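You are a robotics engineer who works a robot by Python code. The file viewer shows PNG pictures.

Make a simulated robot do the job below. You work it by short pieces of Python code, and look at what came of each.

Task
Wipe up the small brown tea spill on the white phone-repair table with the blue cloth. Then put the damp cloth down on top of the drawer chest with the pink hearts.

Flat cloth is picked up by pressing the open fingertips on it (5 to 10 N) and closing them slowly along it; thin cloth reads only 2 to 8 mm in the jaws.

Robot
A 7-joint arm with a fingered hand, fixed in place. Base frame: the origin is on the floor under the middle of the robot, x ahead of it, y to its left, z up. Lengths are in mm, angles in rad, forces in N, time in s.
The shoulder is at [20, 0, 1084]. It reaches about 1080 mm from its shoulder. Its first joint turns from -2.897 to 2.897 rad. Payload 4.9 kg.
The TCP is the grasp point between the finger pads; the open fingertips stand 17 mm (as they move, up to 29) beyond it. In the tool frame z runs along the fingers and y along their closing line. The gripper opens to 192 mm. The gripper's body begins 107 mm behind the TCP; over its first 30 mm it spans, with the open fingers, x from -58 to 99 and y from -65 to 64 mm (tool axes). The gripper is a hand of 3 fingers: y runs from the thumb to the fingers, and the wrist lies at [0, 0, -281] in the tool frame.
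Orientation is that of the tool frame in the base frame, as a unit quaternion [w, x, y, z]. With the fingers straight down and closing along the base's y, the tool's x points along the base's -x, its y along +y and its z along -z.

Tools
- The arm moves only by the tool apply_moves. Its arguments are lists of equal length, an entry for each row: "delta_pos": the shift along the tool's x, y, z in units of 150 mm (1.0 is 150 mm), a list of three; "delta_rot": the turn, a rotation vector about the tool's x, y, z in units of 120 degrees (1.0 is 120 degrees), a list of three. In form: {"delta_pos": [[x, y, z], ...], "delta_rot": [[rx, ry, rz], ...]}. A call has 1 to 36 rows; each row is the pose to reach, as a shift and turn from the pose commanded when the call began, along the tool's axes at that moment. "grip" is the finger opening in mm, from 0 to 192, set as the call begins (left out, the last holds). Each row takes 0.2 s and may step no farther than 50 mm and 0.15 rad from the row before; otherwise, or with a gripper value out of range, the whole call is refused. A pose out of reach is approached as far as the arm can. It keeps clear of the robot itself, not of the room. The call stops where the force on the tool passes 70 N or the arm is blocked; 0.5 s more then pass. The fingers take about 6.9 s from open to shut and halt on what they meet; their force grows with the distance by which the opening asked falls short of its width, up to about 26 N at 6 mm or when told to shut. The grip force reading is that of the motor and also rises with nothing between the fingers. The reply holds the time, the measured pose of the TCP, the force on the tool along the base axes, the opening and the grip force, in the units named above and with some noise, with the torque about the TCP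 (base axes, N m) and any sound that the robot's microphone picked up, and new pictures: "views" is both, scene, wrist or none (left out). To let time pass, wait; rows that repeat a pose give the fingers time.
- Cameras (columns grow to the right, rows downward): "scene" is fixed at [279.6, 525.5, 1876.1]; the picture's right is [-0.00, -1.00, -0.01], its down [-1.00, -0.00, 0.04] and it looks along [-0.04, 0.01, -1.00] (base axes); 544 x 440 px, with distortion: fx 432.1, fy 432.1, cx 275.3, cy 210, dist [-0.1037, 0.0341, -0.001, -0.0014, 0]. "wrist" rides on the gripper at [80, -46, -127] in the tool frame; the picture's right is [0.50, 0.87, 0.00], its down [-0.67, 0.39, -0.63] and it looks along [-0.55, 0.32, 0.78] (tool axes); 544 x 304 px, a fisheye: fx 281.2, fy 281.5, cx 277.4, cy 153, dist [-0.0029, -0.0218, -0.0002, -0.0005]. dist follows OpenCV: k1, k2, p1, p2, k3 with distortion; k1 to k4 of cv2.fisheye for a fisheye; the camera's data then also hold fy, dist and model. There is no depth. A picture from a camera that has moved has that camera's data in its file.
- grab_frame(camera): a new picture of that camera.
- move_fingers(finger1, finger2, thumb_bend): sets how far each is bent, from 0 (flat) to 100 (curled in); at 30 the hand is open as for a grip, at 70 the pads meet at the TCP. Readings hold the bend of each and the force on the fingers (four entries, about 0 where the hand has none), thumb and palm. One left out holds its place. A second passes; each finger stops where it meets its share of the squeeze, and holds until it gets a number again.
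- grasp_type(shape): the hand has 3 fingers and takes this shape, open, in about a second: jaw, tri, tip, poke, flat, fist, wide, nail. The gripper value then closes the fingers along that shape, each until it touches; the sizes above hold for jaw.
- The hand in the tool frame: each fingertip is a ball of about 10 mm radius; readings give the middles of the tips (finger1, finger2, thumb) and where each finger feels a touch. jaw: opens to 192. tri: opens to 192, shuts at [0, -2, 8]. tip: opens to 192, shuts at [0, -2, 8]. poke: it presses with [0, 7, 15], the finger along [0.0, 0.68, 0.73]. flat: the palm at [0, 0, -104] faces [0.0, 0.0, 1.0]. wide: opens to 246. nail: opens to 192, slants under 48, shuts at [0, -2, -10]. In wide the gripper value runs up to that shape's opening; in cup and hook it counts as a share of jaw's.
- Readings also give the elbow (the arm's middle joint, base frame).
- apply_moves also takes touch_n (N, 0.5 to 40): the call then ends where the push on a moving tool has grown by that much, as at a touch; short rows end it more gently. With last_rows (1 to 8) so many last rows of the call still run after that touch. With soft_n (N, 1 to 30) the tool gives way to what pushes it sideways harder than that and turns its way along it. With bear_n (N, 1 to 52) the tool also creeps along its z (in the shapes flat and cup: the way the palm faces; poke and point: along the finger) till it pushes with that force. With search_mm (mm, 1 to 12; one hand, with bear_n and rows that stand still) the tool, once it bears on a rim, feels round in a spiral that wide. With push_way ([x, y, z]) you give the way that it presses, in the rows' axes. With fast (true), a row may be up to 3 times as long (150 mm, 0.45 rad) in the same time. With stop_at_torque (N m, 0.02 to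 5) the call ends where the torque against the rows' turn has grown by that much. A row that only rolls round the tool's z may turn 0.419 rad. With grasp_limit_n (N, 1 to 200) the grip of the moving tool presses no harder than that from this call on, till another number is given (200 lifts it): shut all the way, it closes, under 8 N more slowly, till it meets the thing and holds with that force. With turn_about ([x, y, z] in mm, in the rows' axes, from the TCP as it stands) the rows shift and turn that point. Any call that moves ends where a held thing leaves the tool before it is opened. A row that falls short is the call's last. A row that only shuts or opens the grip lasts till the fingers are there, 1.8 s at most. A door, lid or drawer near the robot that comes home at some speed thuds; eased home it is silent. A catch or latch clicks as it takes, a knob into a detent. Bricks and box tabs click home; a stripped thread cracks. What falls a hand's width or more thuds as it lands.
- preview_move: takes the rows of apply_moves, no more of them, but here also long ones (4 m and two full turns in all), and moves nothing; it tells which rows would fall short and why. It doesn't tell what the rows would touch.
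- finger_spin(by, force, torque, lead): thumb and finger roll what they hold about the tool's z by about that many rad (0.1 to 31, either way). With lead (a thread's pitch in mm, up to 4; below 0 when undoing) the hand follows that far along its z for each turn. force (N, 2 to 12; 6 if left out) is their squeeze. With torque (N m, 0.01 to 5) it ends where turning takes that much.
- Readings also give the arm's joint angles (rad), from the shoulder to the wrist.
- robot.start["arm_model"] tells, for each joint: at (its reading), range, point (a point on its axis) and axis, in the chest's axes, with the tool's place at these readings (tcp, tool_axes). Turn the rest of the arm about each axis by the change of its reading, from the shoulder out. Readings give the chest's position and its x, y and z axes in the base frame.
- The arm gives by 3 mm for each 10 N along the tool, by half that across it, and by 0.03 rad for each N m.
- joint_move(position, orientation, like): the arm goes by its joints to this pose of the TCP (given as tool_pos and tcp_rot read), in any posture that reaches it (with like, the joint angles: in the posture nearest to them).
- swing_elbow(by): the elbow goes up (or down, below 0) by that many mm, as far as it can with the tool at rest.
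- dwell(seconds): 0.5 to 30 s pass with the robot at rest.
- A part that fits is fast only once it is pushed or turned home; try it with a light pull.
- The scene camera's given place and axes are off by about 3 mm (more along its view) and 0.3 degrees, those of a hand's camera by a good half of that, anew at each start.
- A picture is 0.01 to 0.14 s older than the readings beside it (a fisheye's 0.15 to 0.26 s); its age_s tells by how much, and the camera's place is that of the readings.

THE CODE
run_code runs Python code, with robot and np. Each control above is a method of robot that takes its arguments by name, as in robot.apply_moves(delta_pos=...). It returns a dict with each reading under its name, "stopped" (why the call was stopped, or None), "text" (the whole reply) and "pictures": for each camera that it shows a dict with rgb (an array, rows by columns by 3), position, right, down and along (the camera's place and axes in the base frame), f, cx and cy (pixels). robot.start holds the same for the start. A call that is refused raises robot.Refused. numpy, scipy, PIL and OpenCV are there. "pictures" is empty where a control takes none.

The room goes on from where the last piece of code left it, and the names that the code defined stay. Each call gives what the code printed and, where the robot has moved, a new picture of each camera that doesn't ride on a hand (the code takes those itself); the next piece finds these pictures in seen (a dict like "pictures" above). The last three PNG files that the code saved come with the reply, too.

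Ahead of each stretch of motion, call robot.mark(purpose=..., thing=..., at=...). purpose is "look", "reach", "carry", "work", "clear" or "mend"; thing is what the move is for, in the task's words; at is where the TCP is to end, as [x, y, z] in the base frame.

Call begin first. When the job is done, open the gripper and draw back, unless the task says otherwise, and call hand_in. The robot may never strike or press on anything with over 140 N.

Request:
begin()

```text
The code runs in /workdir/runs/start0.
clock: 0.0
tool_pos: [374.6, 274.7, 1243.1]
tcp_rot: [0.0, 0.0, 1.0, 0.001]
force: [0.1, 0.1, -0.3]
torque: [-0.03, -0.01, 0.01]
gripper_width: 191.9
gripper_force: 0.0
shape: jaw
bend: [30.0, 30.0, 30.0]
finger forces: [0.0, 0.0, 0.1, 0.0, 0.1, 0.1]
fingertips: [[90.8, 53.3, 7.5], [-91.4, 52.9, 7.2], [-0.1, -106.4, 8.2]]
joint angles: [-0.81, -0.03, -0.009, 1.517, 0.0, 1.663, -0.761]
elbow: [38.0, 17.9, 1445.8]
chest position: [0.1, 0.3, 1083.7]
chest axes: [[1.0, -0.0002, 0.0], [0.0002, 1.0, -0.0001], [0.0, 0.0001, 1.0]]
at 0 s; pictures: scene
```

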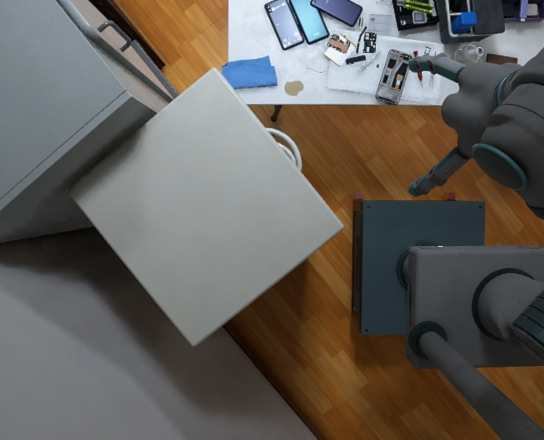

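```python
from PIL import Image
import cv2
print(robot.start.keys())
print(robot.start['arm_model'])
s=robot.grab_frame(camera='scene'); w=robot.grab_frame(camera='wrist')
print(s['text']); print(w['text'])
S=s['pictures']['scene']; W=w['pictures']['wrist']
for P in (S,W): print({k:v for k,v in P.items() if k!='rgb'})
Image.fromarray(S['rgb']).resize((1360,1100),Image.LANCZOS).save('s.png')
Image.fromarray(W['rgb']).resize((1360,760),Image.LANCZOS).save('w.png')
Image.fromarray(S['rgb'][0:150,190:400]).resize((1470,1050),Image.BICUBIC).save('c.png')
```

```text
dict_keys(['stopped', 'text', 'clock', 'tool_pos', 'tcp_rot', 'force', 'torque', 'gripper_width', 'gripper_force', 'shape', 'bend', 'finger forces', 'fingertips', 'joint angles', 'elbow', 'chest position', 'chest axes', 'pictures', 'arm_model'])
{'at': [-0.80948, -0.02967, -0.00873, 1.51634, 0.0, 1.66382, -0.76114], 'range': [[-2.86234, 2.86234], [-1.46608, 2.05949], [-0.45379, 1.65806], [0.03491, 2.56563], [-2.86234, 2.86234], [-2.00713, 2.00713], [-3.00197, 3.00197]], 'point': [[20.0, -0.1, -173.2], [20.0, -0.1, 0.2], [16.2, -4.0, 181.0], [38.7, 19.6, 363.3], [128.8, 114.1, 415.3], [375.0, 273.5, 441.9], [375.0, 273.5, 371.9]], 'axis': [[0.0, 0.0001, -1.0], [-0.7239, 0.6899, 0.0], [-0.7239, 0.6899, 0.0], [-0.7239, 0.6899, 0.0], [0.6869, 0.7208, 0.0929], [-0.7239, 0.6899, 0.0], [0.0001, 0.0, -1.0]], 'slides': [False, False, False, False, False, False, False], 'tcp': [375.0, 273.5, 160.7], 'tool_axes': [[-1.0, 0.0002, -0.0001], [0.0002, 1.0, 0.0], [0.0001, 0.0, -1.0]]}
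taken
taken
{'position': array([ 279.6,  525.5, 1876.1]), 'right': array([-2.000e-04, -9.999e-01, -1.210e-02]), 'down': array([-9.993e-01, -2.000e-04,  3.670e-02]), 'along': array([-0.0367,  0.0121, -0.9993]), 'f': 432.1, 'cx': 275.3, 'cy': 210.0, 'fy': 432.1, 'dist': array([-0.1037,  0.0341, -0.001 , -0.0014,  0.    ]), 'model': 'radial', 'age_s': 0.108}
{'position': array([ 297. ,  226.1, 1370.9]), 'right': array([-4.998e-01,  8.661e-01,  3.000e-04]), 'down': array([0.6718, 0.3875, 0.6313]), 'along': array([ 0.5468,  0.3157, -0.7756]), 'f': 281.2, 'cx': 277.4, 'cy': 153.0, 'fy': 281.5, 'dist': array([-0.0029, -0.0218, -0.0002, -0.0005]), 'model': 'fisheye', 'age_s': 0.23}
at 0 s; pictures: s.png, w.png, c.png
```

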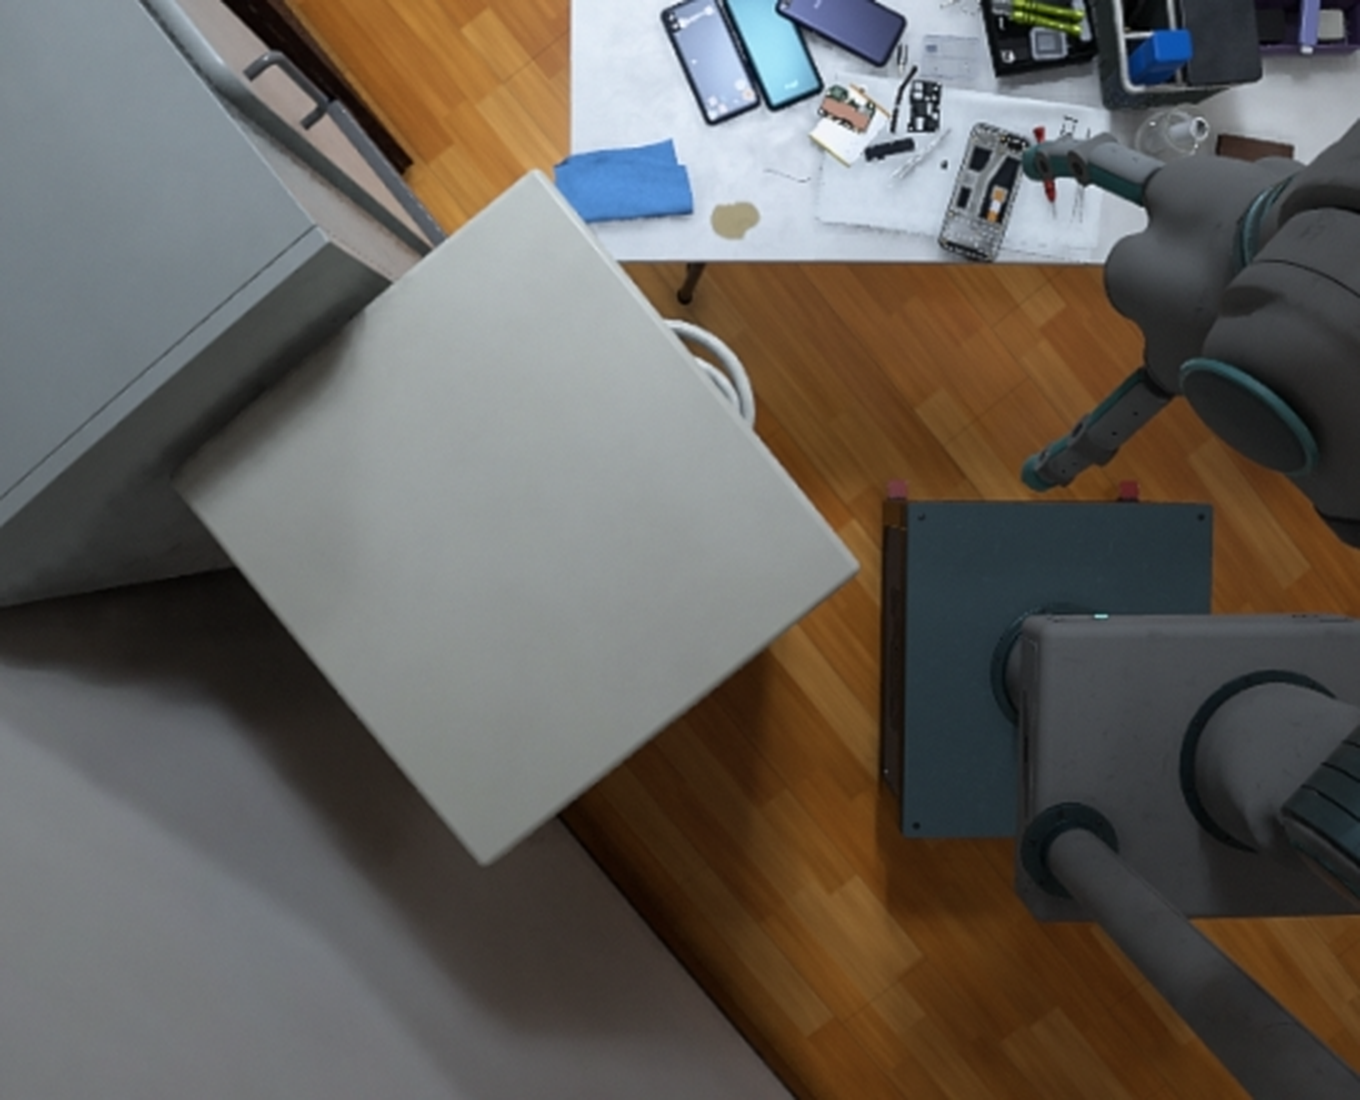

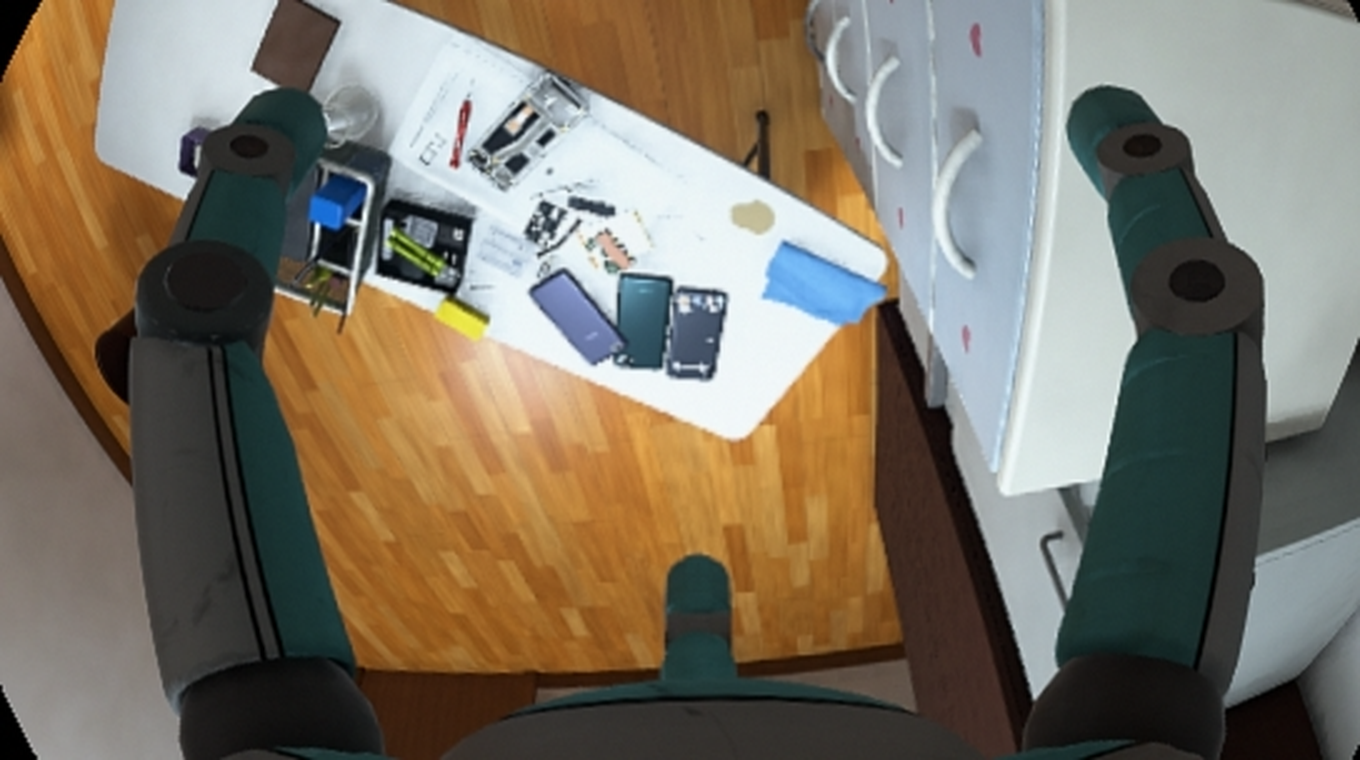

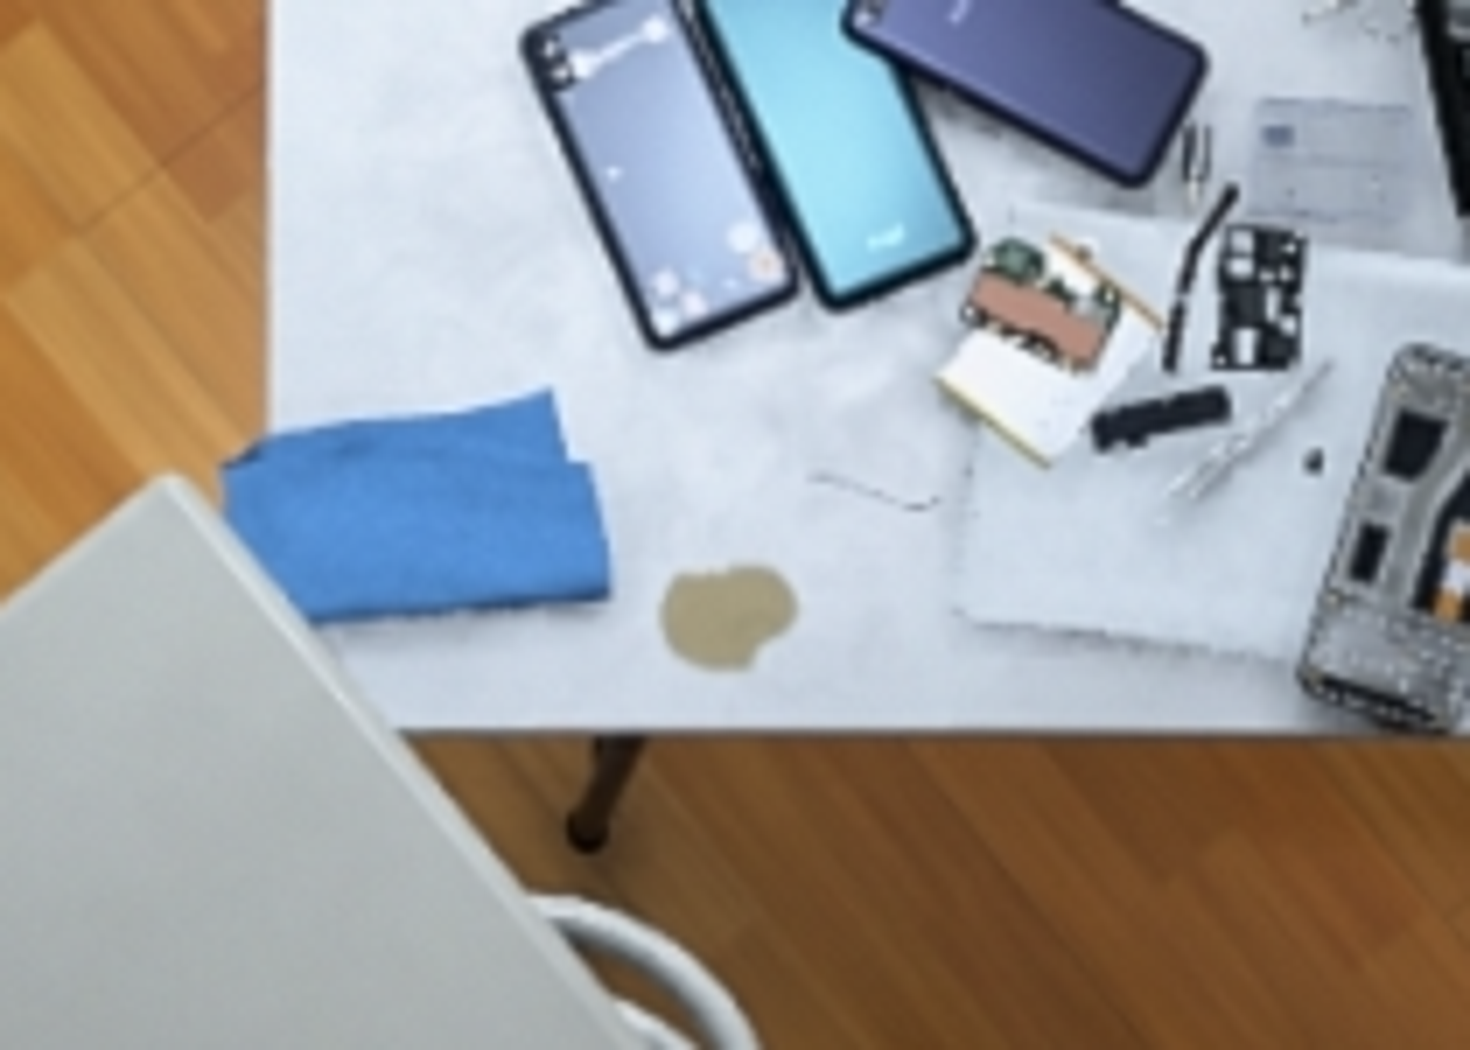

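```python
from scipy.spatial.transform import Rotation as Rot
def Kof(P): return np.array([[P['f'],0,P['cx']],[0,P['fy'],P['cy']],[0,0,1.]])
def Rof(P): return np.stack([P['right'],P['down'],P['along']],1)
def ray(P,u,v):
    pt=np.array([[[u,v]]],float)
    if P['model']=='fisheye': n=cv2.fisheye.undistortPoints(pt,Kof(P),np.array(P['dist'],float))
    else: n=cv2.undistortPoints(pt,Kof(P),np.array(P['dist'],float))
    d=Rof(P)@np.array([*n[0,0],1]); return d/np.linalg.norm(d)
def onz(P,u,v,z):
    d=ray(P,u,v); return P['position']+d*(z-P['position'][2])/d[2]
def proj(P,X):
    X=np.atleast_2d(np.array(X,float)); c=((X-P['position'])@Rof(P))[:,None,:].copy()
    if P['model']=='fisheye': p=cv2.fisheye.projectPoints(c,np.zeros(3),np.zeros(3),Kof(P),np.array(P['dist'],float))[0]
    else: p=cv2.projectPoints(c,np.zeros(3),np.zeros(3),Kof(P),np.array(P['dist'],float))[0]
    return p[:,0]
def tri(*obs):
    A=np.zeros((3,3));b=np.zeros(3);L=[]
    for P,u,v in obs:
        d=ray(P,u,v);M=np.eye(3)-np.outer(d,d);A+=M;b+=M@P['position'];L.append((M,P['position']))
    X=np.linalg.solve(A,b); return X.round(1),[round(np.linalg.norm(M@(X-p)),1) for M,p in L]
def crop(P,x0,y0,x1,y1,k,name,grid=10):
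    im=np.array(Image.fromarray(P['rgb'][y0:y1,x0:x1]).resize(((x1-x0)*k,(y1-y0)*k),Image.BICUBIC))
    for x in range((x0//grid+1)*grid,x1,grid):
        X=int((x-x0+.5)*k); cv2.line(im,(X,0),(X,10),(255,0,0),1); cv2.putText(im,str(x),(X-12,22),0,.4,(255,0,0),1)
        for y in range((y0//grid+1)*grid,y1,grid): cv2.circle(im,(X,int((y-y0+.5)*k)),1,(255,0,0),-1)
    for y in range((y0//grid+1)*grid,y1,grid):
        Y=int((y-y0+.5)*k); cv2.line(im,(0,Y),(10,Y),(255,0,0),1); cv2.putText(im,str(y),(12,Y+4),0,.4,(255,0,0),1)
    Image.fromarray(im).save(name)
f=lambda u,v:((u+.5)/2.5-.5,(v+.5)/2.5-.5)
for n,a,b in [('spill',(735,219),(753,216)),('cloth corner near right',(692,212),(783,241)),('cloth far right',(671,139),(762,297)),('chest corner',(538,170),(1003,493)),('phone corner',(711,124),(727,291)),('leg',(684,298),(762,115)),('cloth left',(554,166),(862,320))]:
    print(n,tri((S,*f(*a)),(W,*f(*b))))
crop(W,270,50,420,210,7,'w.png')
crop(S,200,40,320,120,10,'c.png')
```

```text
spill (array([602.7, 486.3, 549.8]), [np.float64(4.3), np.float64(4.3)])
cloth corner near right (array([611. , 538.7, 553.7]), [np.float64(3.6), np.float64(3.6)])
cloth far right (array([702.8, 565.1, 546. ]), [np.float64(4.4), np.float64(4.4)])
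chest corner (array([ 531.6,  658.7, 1005.6]), [np.float64(3.5), np.float64(3.5)])
phone corner (array([719.2, 516.5, 548.6]), [np.float64(5.8), np.float64(5.8)])
leg (array([602.9, 557.5,  -8.5]), [np.float64(3.8), np.float64(3.8)])
cloth left (array([664.8, 709.8, 548.2]), [np.float64(9.1), np.float64(9.1)])
at 0 s; pictures: w.png, c.png
```

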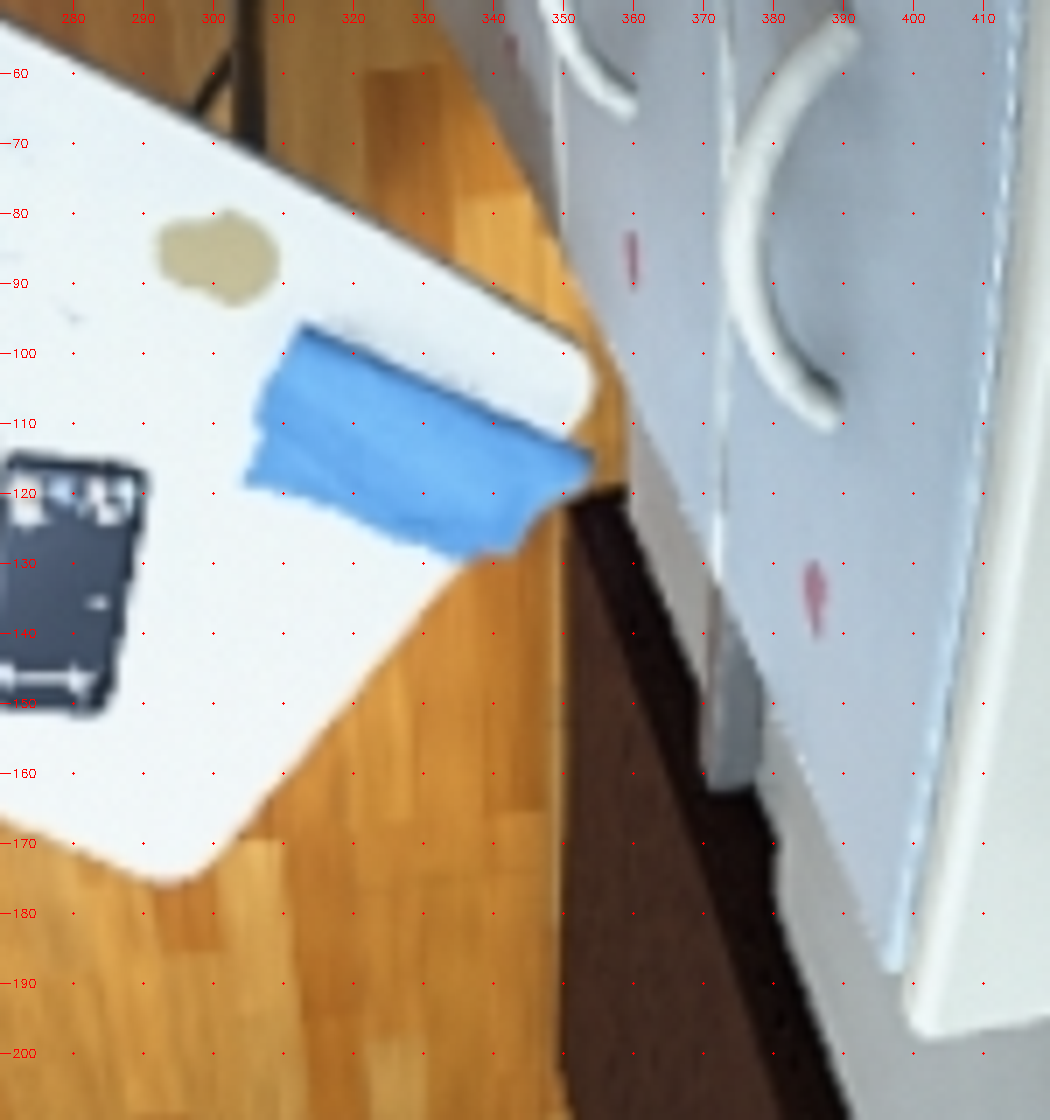

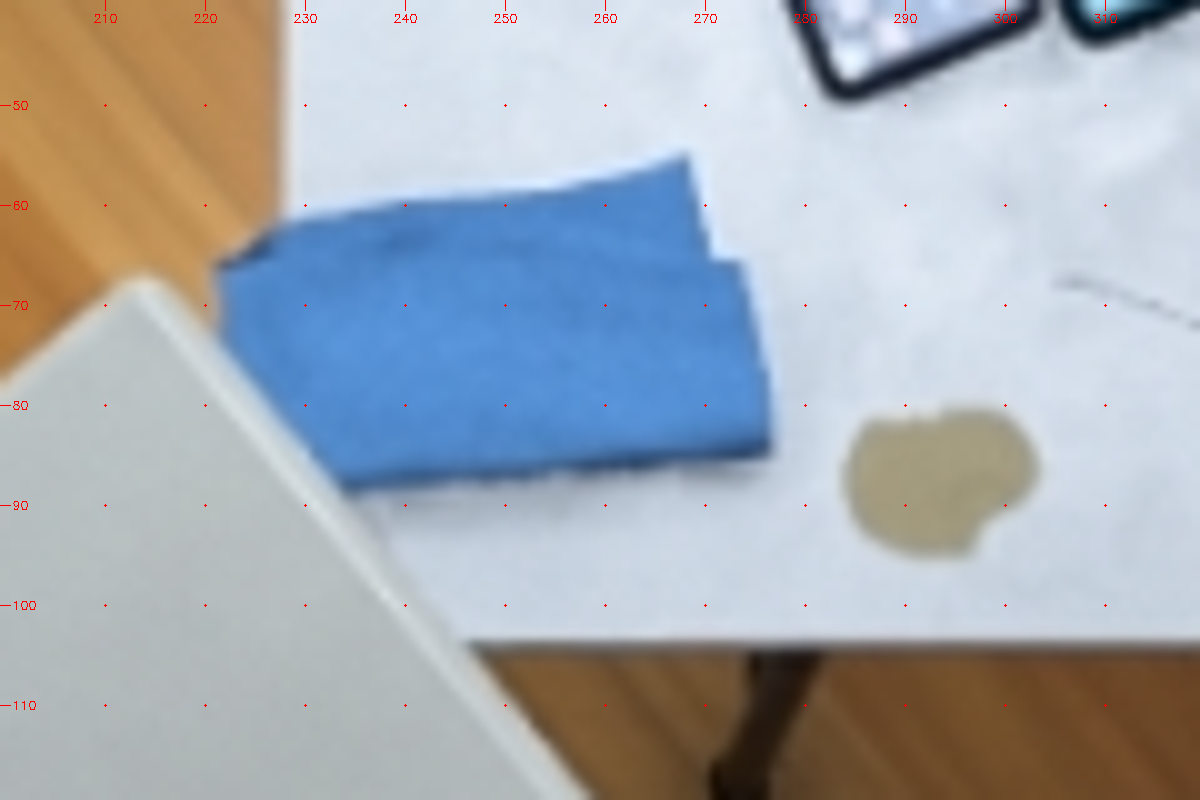

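```python
def ortho(P,z,x0,x1,y0,y1,k=3,grid=50):
    xs=np.arange(x1,x0,-1/k); ys=np.arange(y1,y0,-1/k)
    X,Y=np.meshgrid(xs,ys,indexing='ij')
    p=proj(P,np.stack([X.ravel(),Y.ravel(),np.full(X.size,z)],1)).reshape(*X.shape,2).astype(np.float32)
    im=cv2.remap(P['rgb'],p[...,0],p[...,1],cv2.INTER_CUBIC)
    if grid:
      for x in range((int(x0)//grid+1)*grid,int(x1),grid):
        r=int((x1-x)*k); cv2.putText(im,'x%d'%x,(2,r+4),0,.45,(255,0,0),1)
        for y in range((int(y0)//grid+1)*grid,int(y1),grid): cv2.drawMarker(im,(int((y1-y)*k),r),(255,0,0),0,7)
      for y in range((int(y0)//grid+1)*grid,int(y1),grid): cv2.putText(im,'y%d'%y,(int((y1-y)*k)-15,12),0,.45,(255,0,0),1)
    return im
Image.fromarray(ortho(S,550,500,800,330,760)).save('a.png')
Image.fromarray(ortho(W,550,500,800,330,760)).save('b.png')
for n,p in [('far',(538,170)),('right',(860,568)),('near',(484,865)),('left',(174,483))]: print(n,onz(S,*f(*p),1005).round())
print('handle', tri((S,*f(665,322)),(W,*f(972,272))), tri((S,*f(750,428)),(W,*f(977,135))))
print(onz(S,*f(730,350),880))
for n,p in [('c1',(319,228)),('c2',(0,497))]:
    print(n,[onz(S,*f(*p),z).round() for z in (1100,1200,1300,1400)])
```

```text
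far [ 535.  658. 1005.]
right [ 213.  398. 1005.]
near [ -34.  706. 1005.]
left [ 283.  962. 1005.]
handle (array([423.4, 559.9, 892.1]), [np.float64(5.3), np.float64(5.3)]) (array([328.5, 482.1, 895.6]), [np.float64(3.6), np.float64(3.6)])
[404.66705663 499.79052572 880.        ]
c1 [array([ 468.,  804., 1100.]), array([ 443.,  768., 1200.]), array([ 419.,  732., 1300.]), array([ 395.,  696., 1400.])]
c2 [array([ 272., 1052., 1100.]), array([ 273.,  985., 1200.]), array([ 274.,  917., 1300.]), array([ 275.,  849., 1400.])]
at 0 s; pictures: a.png, b.png
```

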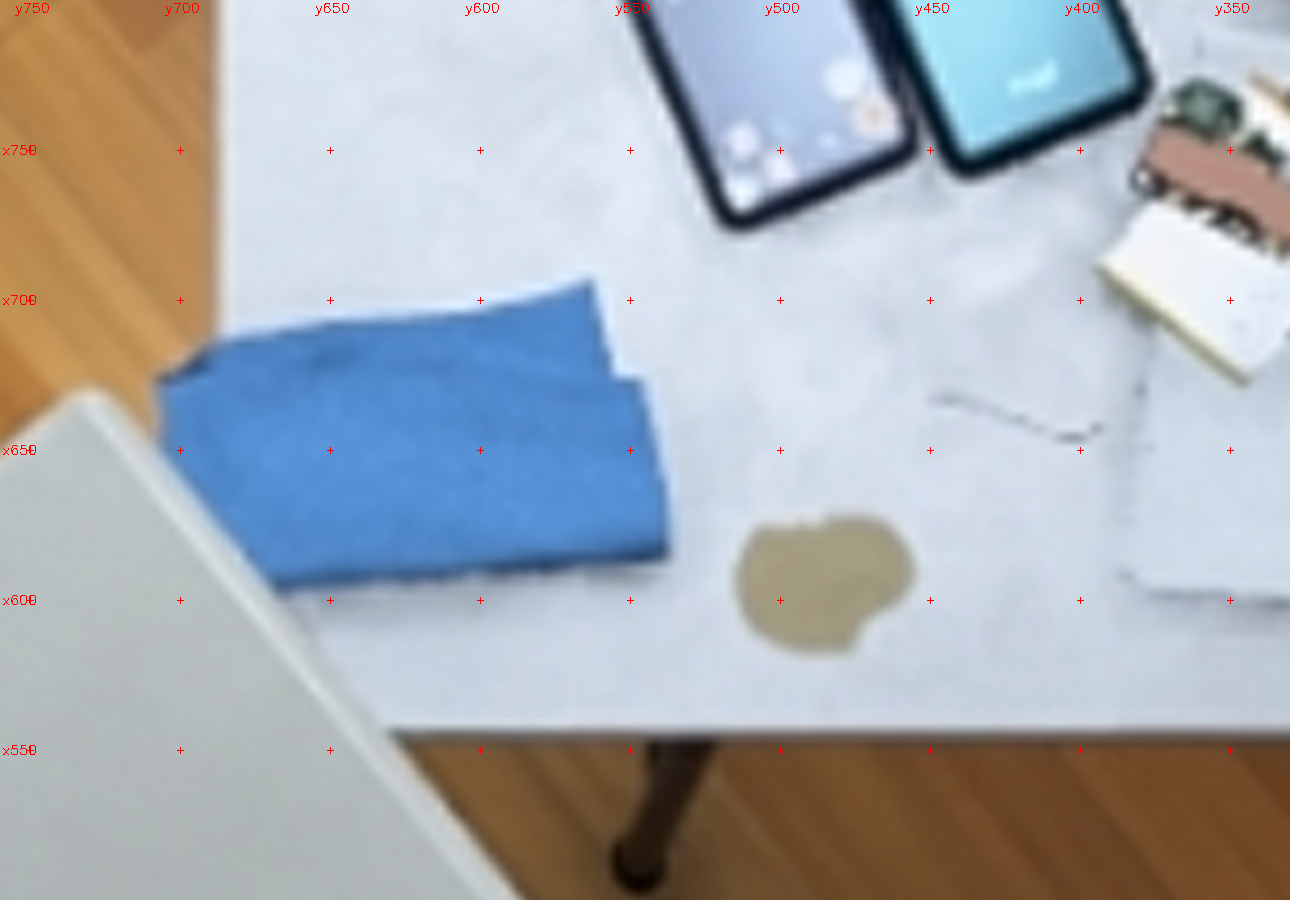

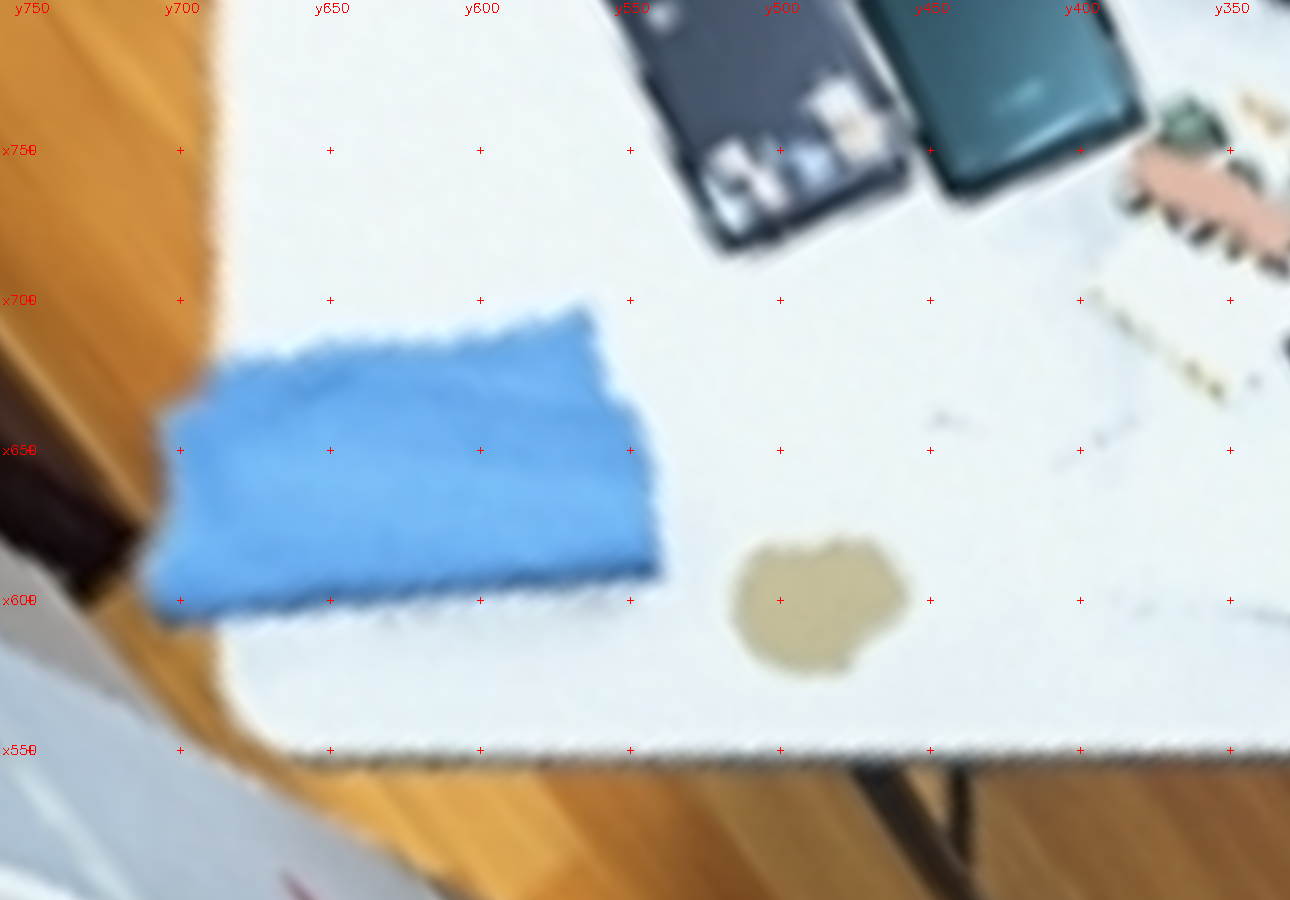

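```python
AM=robot.start['arm_model']; CH=np.array(robot.start['chest position'])
def fk(q):
    R=np.eye(3);t=np.zeros(3);pts=[]
    for i in range(7):
        p=np.array(AM['point'][i]);a=np.array(AM['axis'][i]);a=a/np.linalg.norm(a)
        pts.append(R@p+t+CH)
        Ri=Rot.from_rotvec(a*(q[i]-AM['at'][i])).as_matrix()
        t=t+R@(p-Ri@p);R=R@Ri
    return R@np.array(AM['tcp'])+t+CH, R@np.array(AM['tool_axes']).T, np.array(pts)
def q2R(q): return Rot.from_quat([q[1],q[2],q[3],q[0]]).as_matrix()
R0=np.diag([-1.,1,-1])
def Rtool(az,tilt):
    # finger2 points outward along azimuth az; fingers lean outward by tilt (deg)
    a=np.radians(az); et=np.array([-np.sin(a),np.cos(a),0])
    return Rot.from_rotvec(-et*np.radians(tilt)).as_matrix()@Rot.from_euler('z',az-30,degrees=True).as_matrix()@R0
cur={'p':np.array(robot.start['tool_pos'],float),'R':q2R(robot.start['tcp_rot'])}
def rows(poses):
    dp=[(cur['R'].T@(np.array(p)-cur['p'])/150).tolist() for p,R in poses]
    dr=[(Rot.from_matrix(cur['R'].T@R).as_rotvec()/np.radians(120)).tolist() for p,R in poses]
    return dict(delta_pos=dp,delta_rot=dr)
print(Rtool(44,25).round(2))
for tilt in (15,20,22,24,26,30):
    r=robot.preview_move(**rows([([600,480,800],Rtool(42,15)),([640,590,570],Rtool(43.5,tilt))]))
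    print(tilt,r['text'])
for tilt in (0,5,10):
    r=robot.preview_move(**rows([([600,480,800],Rtool(42,15)),([603,486,570],Rtool(43.5,tilt))]))
    print(tilt,r['text'])
best=max((np.linalg.norm(fk([0,0,a,b,0,0,0])[2][5]-fk([0,0,a,b,0,0,0])[2][1]),a,b) for a in np.arange(-.45,.5,.05) for b in np.arange(.035,.9,.05)); print(best)
```

```text
[[-0.91 -0.28  0.3 ]
 [-0.19  0.94  0.29]
 [-0.37  0.21 -0.91]]
15 would fall short: row 2 (row 2: the arm is stretched; short by 40.0 mm and 0.0 rad; no clear posture reaches the last pose from here; it does with the tool turned by [0.436, -0.279, 0.035] rad about the base axes)
fingertips at the last pose, as now bent (base frame): [[542.0, 620.0, 549.0], [716.0, 659.0, 590.0], [668.0, 487.0, 549.0]]
20 would fall short: row 2 (row 2: the arm is stretched; short by 9.0 mm and 0.0 rad; no clear posture reaches the last pose from here; it does with the tool turned by [0.436, -0.279, 0.052] rad about the base axes)
fingertips at the last pose, as now bent (base frame): [[544.0, 622.0, 545.0], [714.0, 658.0, 599.0], [670.0, 489.0, 545.0]]
22 every row is in reach
fingertips at the last pose, as now bent (base frame): [[545.0, 622.0, 544.0], [713.0, 657.0, 602.0], [670.0, 489.0, 544.0]]
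24 every row is in reach
fingertips at the last pose, as now bent (base frame): [[545.0, 623.0, 542.0], [712.0, 656.0, 606.0], [671.0, 490.0, 542.0]]
26 every row is in reach
fingertips at the last pose, as now bent (base frame): [[546.0, 624.0, 540.0], [711.0, 655.0, 609.0], [672.0, 491.0, 540.0]]
30 every row is in reach
fingertips at the last pose, as now bent (base frame): [[548.0, 625.0, 537.0], [709.0, 653.0, 616.0], [673.0, 492.0, 537.0]]
0 every row is in reach
fingertips at the last pose, as now bent (base frame): [[503.0, 514.0, 563.0], [680.0, 556.0, 563.0], [628.0, 380.0, 563.0]]
5 every row is in reach
fingertips at the last pose, as now bent (base frame): [[503.0, 514.0, 558.0], [680.0, 557.0, 572.0], [629.0, 381.0, 558.0]]
10 every row is in reach
fingertips at the last pose, as now bent (base frame): [[504.0, 515.0, 554.0], [679.0, 556.0, 581.0], [630.0, 382.0, 554.0]]
(np.float64(792.157063235345), np.float64(-0.20000000000000007), np.float64(0.28500000000000003))
at 0 s; pictures: scene
```

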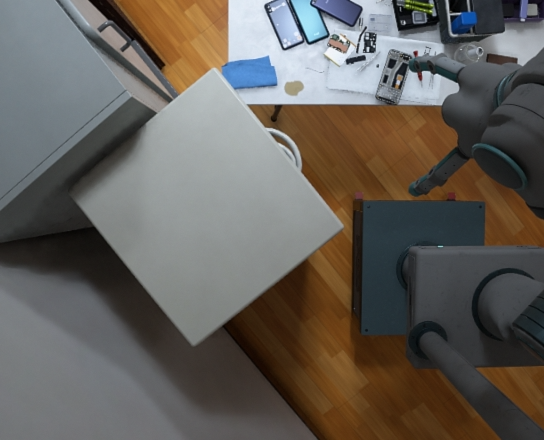

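```python
from scipy.spatial.transform import Slerp
def ease(n):
    t=np.arange(1,n+1)/n; return 0.25*t+0.75*(1-np.cos(np.pi*t))/2
def seg(p1,R1,n,p0=None,R0_=None,e=True):
    p0=cur['p'] if p0 is None else np.array(p0,float); Ra=cur['R'] if R0_ is None else R0_
    sl=Slerp([0,1],Rot.from_matrix([Ra,R1])); s=np.clip(ease(n) if e else np.arange(1,n+1)/n,0,1)
    return [(p0+(np.array(p1,float)-p0)*u,sl(u).as_matrix()) for u in s]
LOG=[]
def tips(r): return np.array(r['tool_pos'])+np.array(r['fingertips'])@q2R(r['tcp_rot']).T
def go(poses,show=True,**kw):
    r=robot.apply_moves(**rows(poses),**kw); LOG.append(r)
    if r['stopped'] or 'bear_n' in kw or 'soft_n' in kw:
        cur['p']=np.array(r['tool_pos'],float); cur['R']=poses[-1][1] if not r['stopped'] or np.allclose(poses[-1][1],cur['R']) else q2R(r['tcp_rot'])
    else: cur['p']=np.array(poses[-1][0],float); cur['R']=poses[-1][1]
    if show: print(r['text']); print('tips',tips(r).round(1).tolist())
    return r
RG=Rtool(46,25)
path=seg([650,495,740],RG,20)
print(robot.preview_move(**rows(path))['text'])
robot.mark(purpose='reach',thing='blue cloth',at=[640,585,570])
r=go(path,grip=100,views='both')
S1=r['pictures']['scene'];W1=r['pictures']['wrist']
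def big(P,n,k=2.5): Image.fromarray(P['rgb']).resize((int(P['rgb'].shape[1]*k),int(P['rgb'].shape[0]*k)),Image.LANCZOS).save(n)
big(S1,'s.png');big(W1,'w.png')
```

```text
every row is in reach
fingertips at the last pose, as now bent (base frame): [[554.0, 525.0, 711.0], [719.0, 564.0, 778.0], [685.0, 397.0, 711.0]]
clock: 4.5
tool_pos: [650.9, 493.2, 740.0]
tcp_rot: [0.168, -0.136, 0.967, 0.133]
force: [0.3, -0.2, -0.2]
torque: [-0.01, 0.01, 0.02]
gripper_width: 98.6
gripper_force: 0.0
shape: jaw
bend: [49.0, 49.0, 49.0]
finger forces: [0.0, 0.1, 0.0, 0.1, 0.0, 0.1]
fingertips: [[51.4, 28.9, 7.9], [-51.9, 29.3, 8.3], [0.3, -59.6, 8.3]]
joint angles: [-0.738, 0.915, 0.272, 1.04, 0.063, 0.485, -1.161]
elbow: [263.2, 215.4, 1226.7]
joints allow a turn about the tool's z of: [4.014, -1.745]
chest position: [0.2, 0.3, 1083.7]
chest axes: [[1.0, -0.0002, -0.0001], [0.0002, 1.0, -0.0001], [0.0001, 0.0001, 1.0]]
tips [[597.7, 511.2, 720.4], [691.3, 534.2, 757.4], [671.4, 440.4, 719.7]]
at 4 s; pictures: scene, s.png, w.png
```

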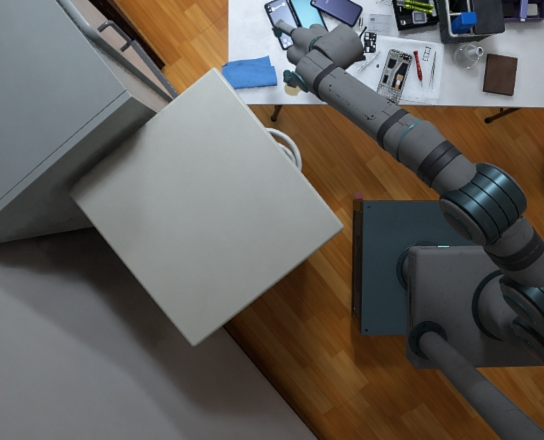

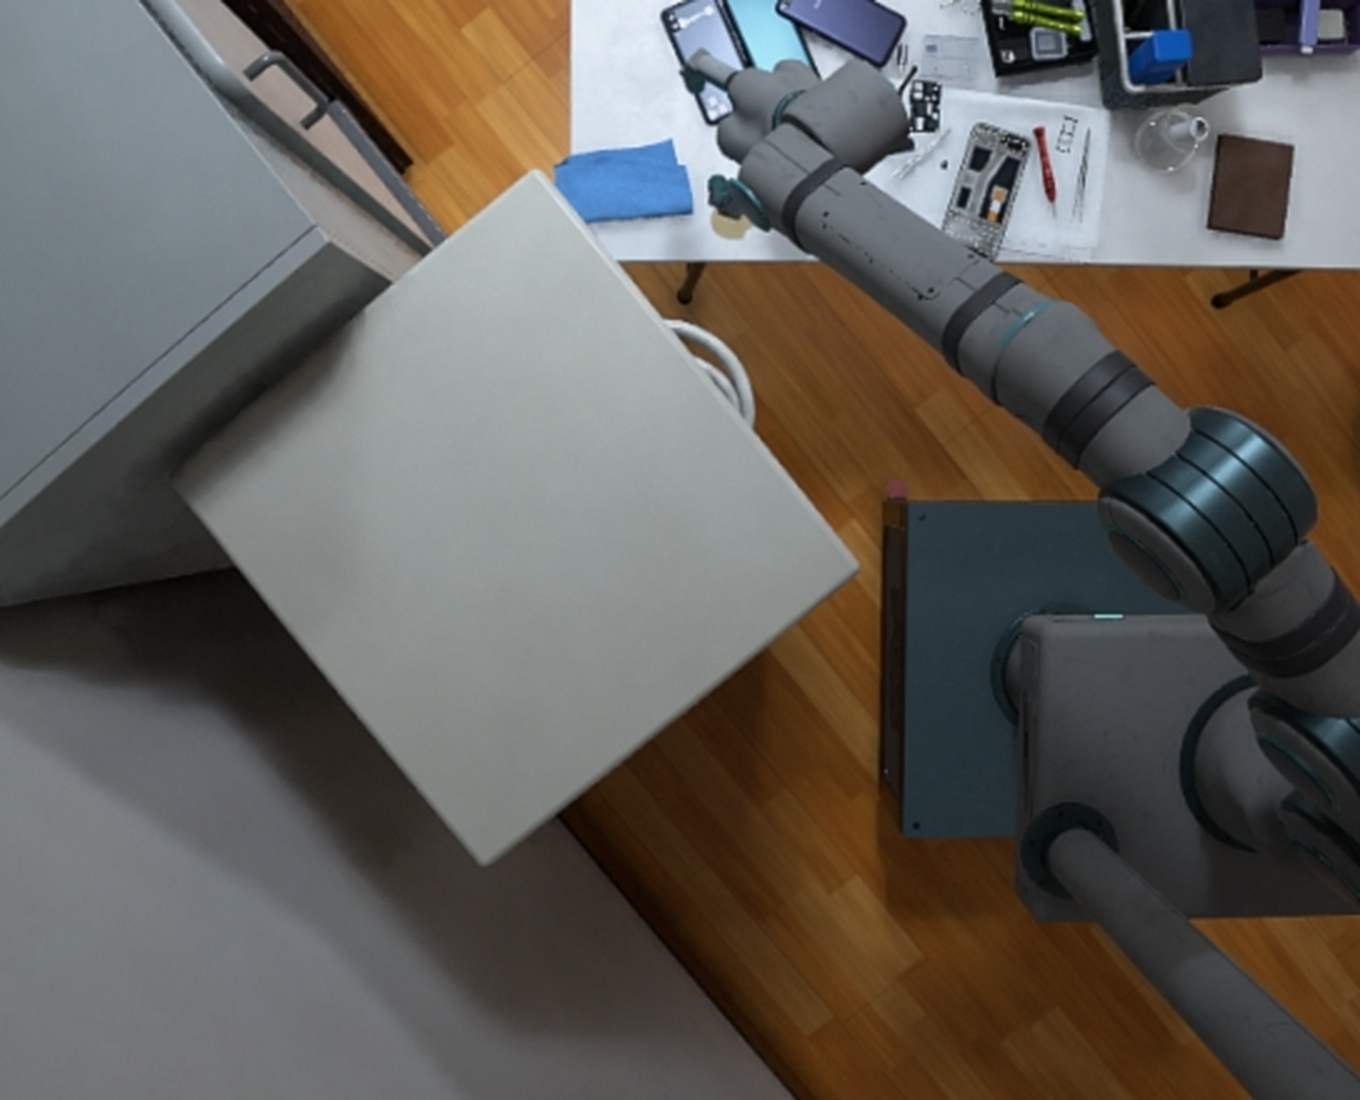

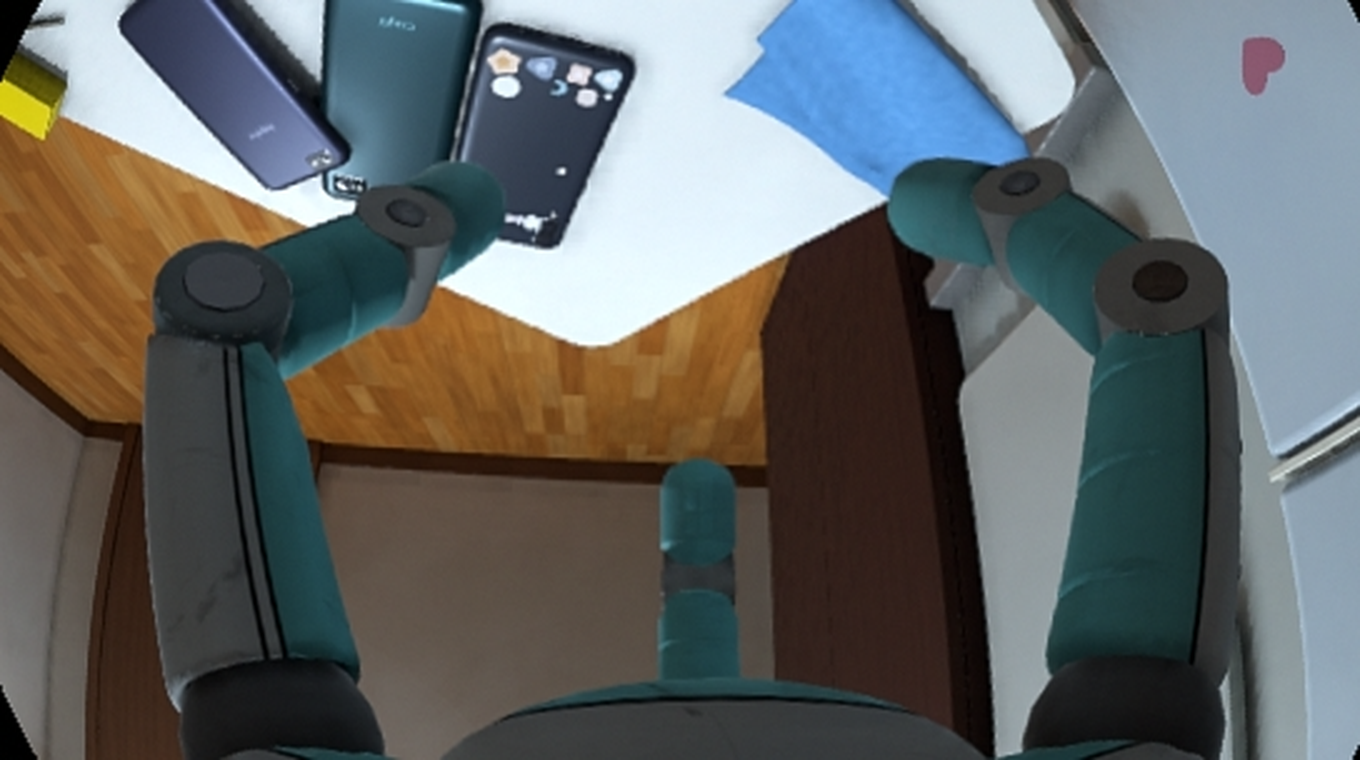

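```python
q=r['joint angles']; T,Rk,J=fk(q); print(T.round(1),J.round(0)); print((proj(S1,J)*2.5+.75).round())
def rt(X,az):
    d=np.array(X)[:2]-[20,0]; return np.array([d@[np.cos(az),np.sin(az)],d@[-np.sin(az),np.cos(az)],X[2]]).round()
az=-q[0]
print([rt(j,az) for j in J])
for n,p,z in [('wristL',(742,185),J[5][2]),('wristL2',(775,228),J[5][2]+10),('fore',(850,288),J[5][2]*.6+J[4][2]*.4),('fore2',(950,368),J[4][2]-20),('fore3',(1045,440),J[4][2]+30),('elbow',(1140,562),J[3][2]),('wristR',(900,90),J[5][2])]:
    print(n,rt(onz(S1,*f(*p),z),az))
print('cloth far right',tri((S,268.2,55),(W1,*f(725,94))),tri((W,304.5,119),(W1,*f(725,94))))
print('cloth step',tri((S,273.5,65.7),(W1,*f(757,39))))
Image.fromarray(ortho(W1,550,500,800,330,760)).save('b.png')
crop(S1,200,10,420,190,6,'c.png')
```

```text
[651.2 493.2 740.9] [[  20.    0.  910.]
 [  20.    0. 1084.]
 [ 126.   97. 1194.]
 [ 261.  219. 1225.]
 [ 358.  308. 1174.]
 [ 570.  408.  996.]
 [ 590.  429.  933.]]
[[1267.  767.]
 [1380.  823.]
 [1352.  720.]
 [1200.  517.]
 [1036.  366.]
 [ 846.  130.]
 [ 812.  131.]]
[array([  0.,   0., 910.]), array([   0.,    0., 1084.]), array([ 144.,    0., 1194.]), array([ 326.,    0., 1225.]), array([ 457.,    0., 1174.]), array([682., -68., 996.]), array([711., -66., 933.])]
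wristL [705.  25. 996.]
wristL2 [ 660.   31. 1006.]
fore [ 581.   33. 1068.]
fore2 [ 492.   38. 1154.]
fore3 [ 423.   36. 1204.]
elbow [ 331.   47. 1225.]
wristR [ 676. -124.  996.]
cloth far right (array([701.3, 563.6, 558.6]), [np.float64(2.6), np.float64(2.6)]) (array([691.9, 558.6, 566.9]), [np.float64(1.9), np.float64(1.9)])
cloth step (array([667.4, 547.1, 561.7]), [np.float64(2.5), np.float64(2.5)])
at 4 s; pictures: b.png, c.png
```

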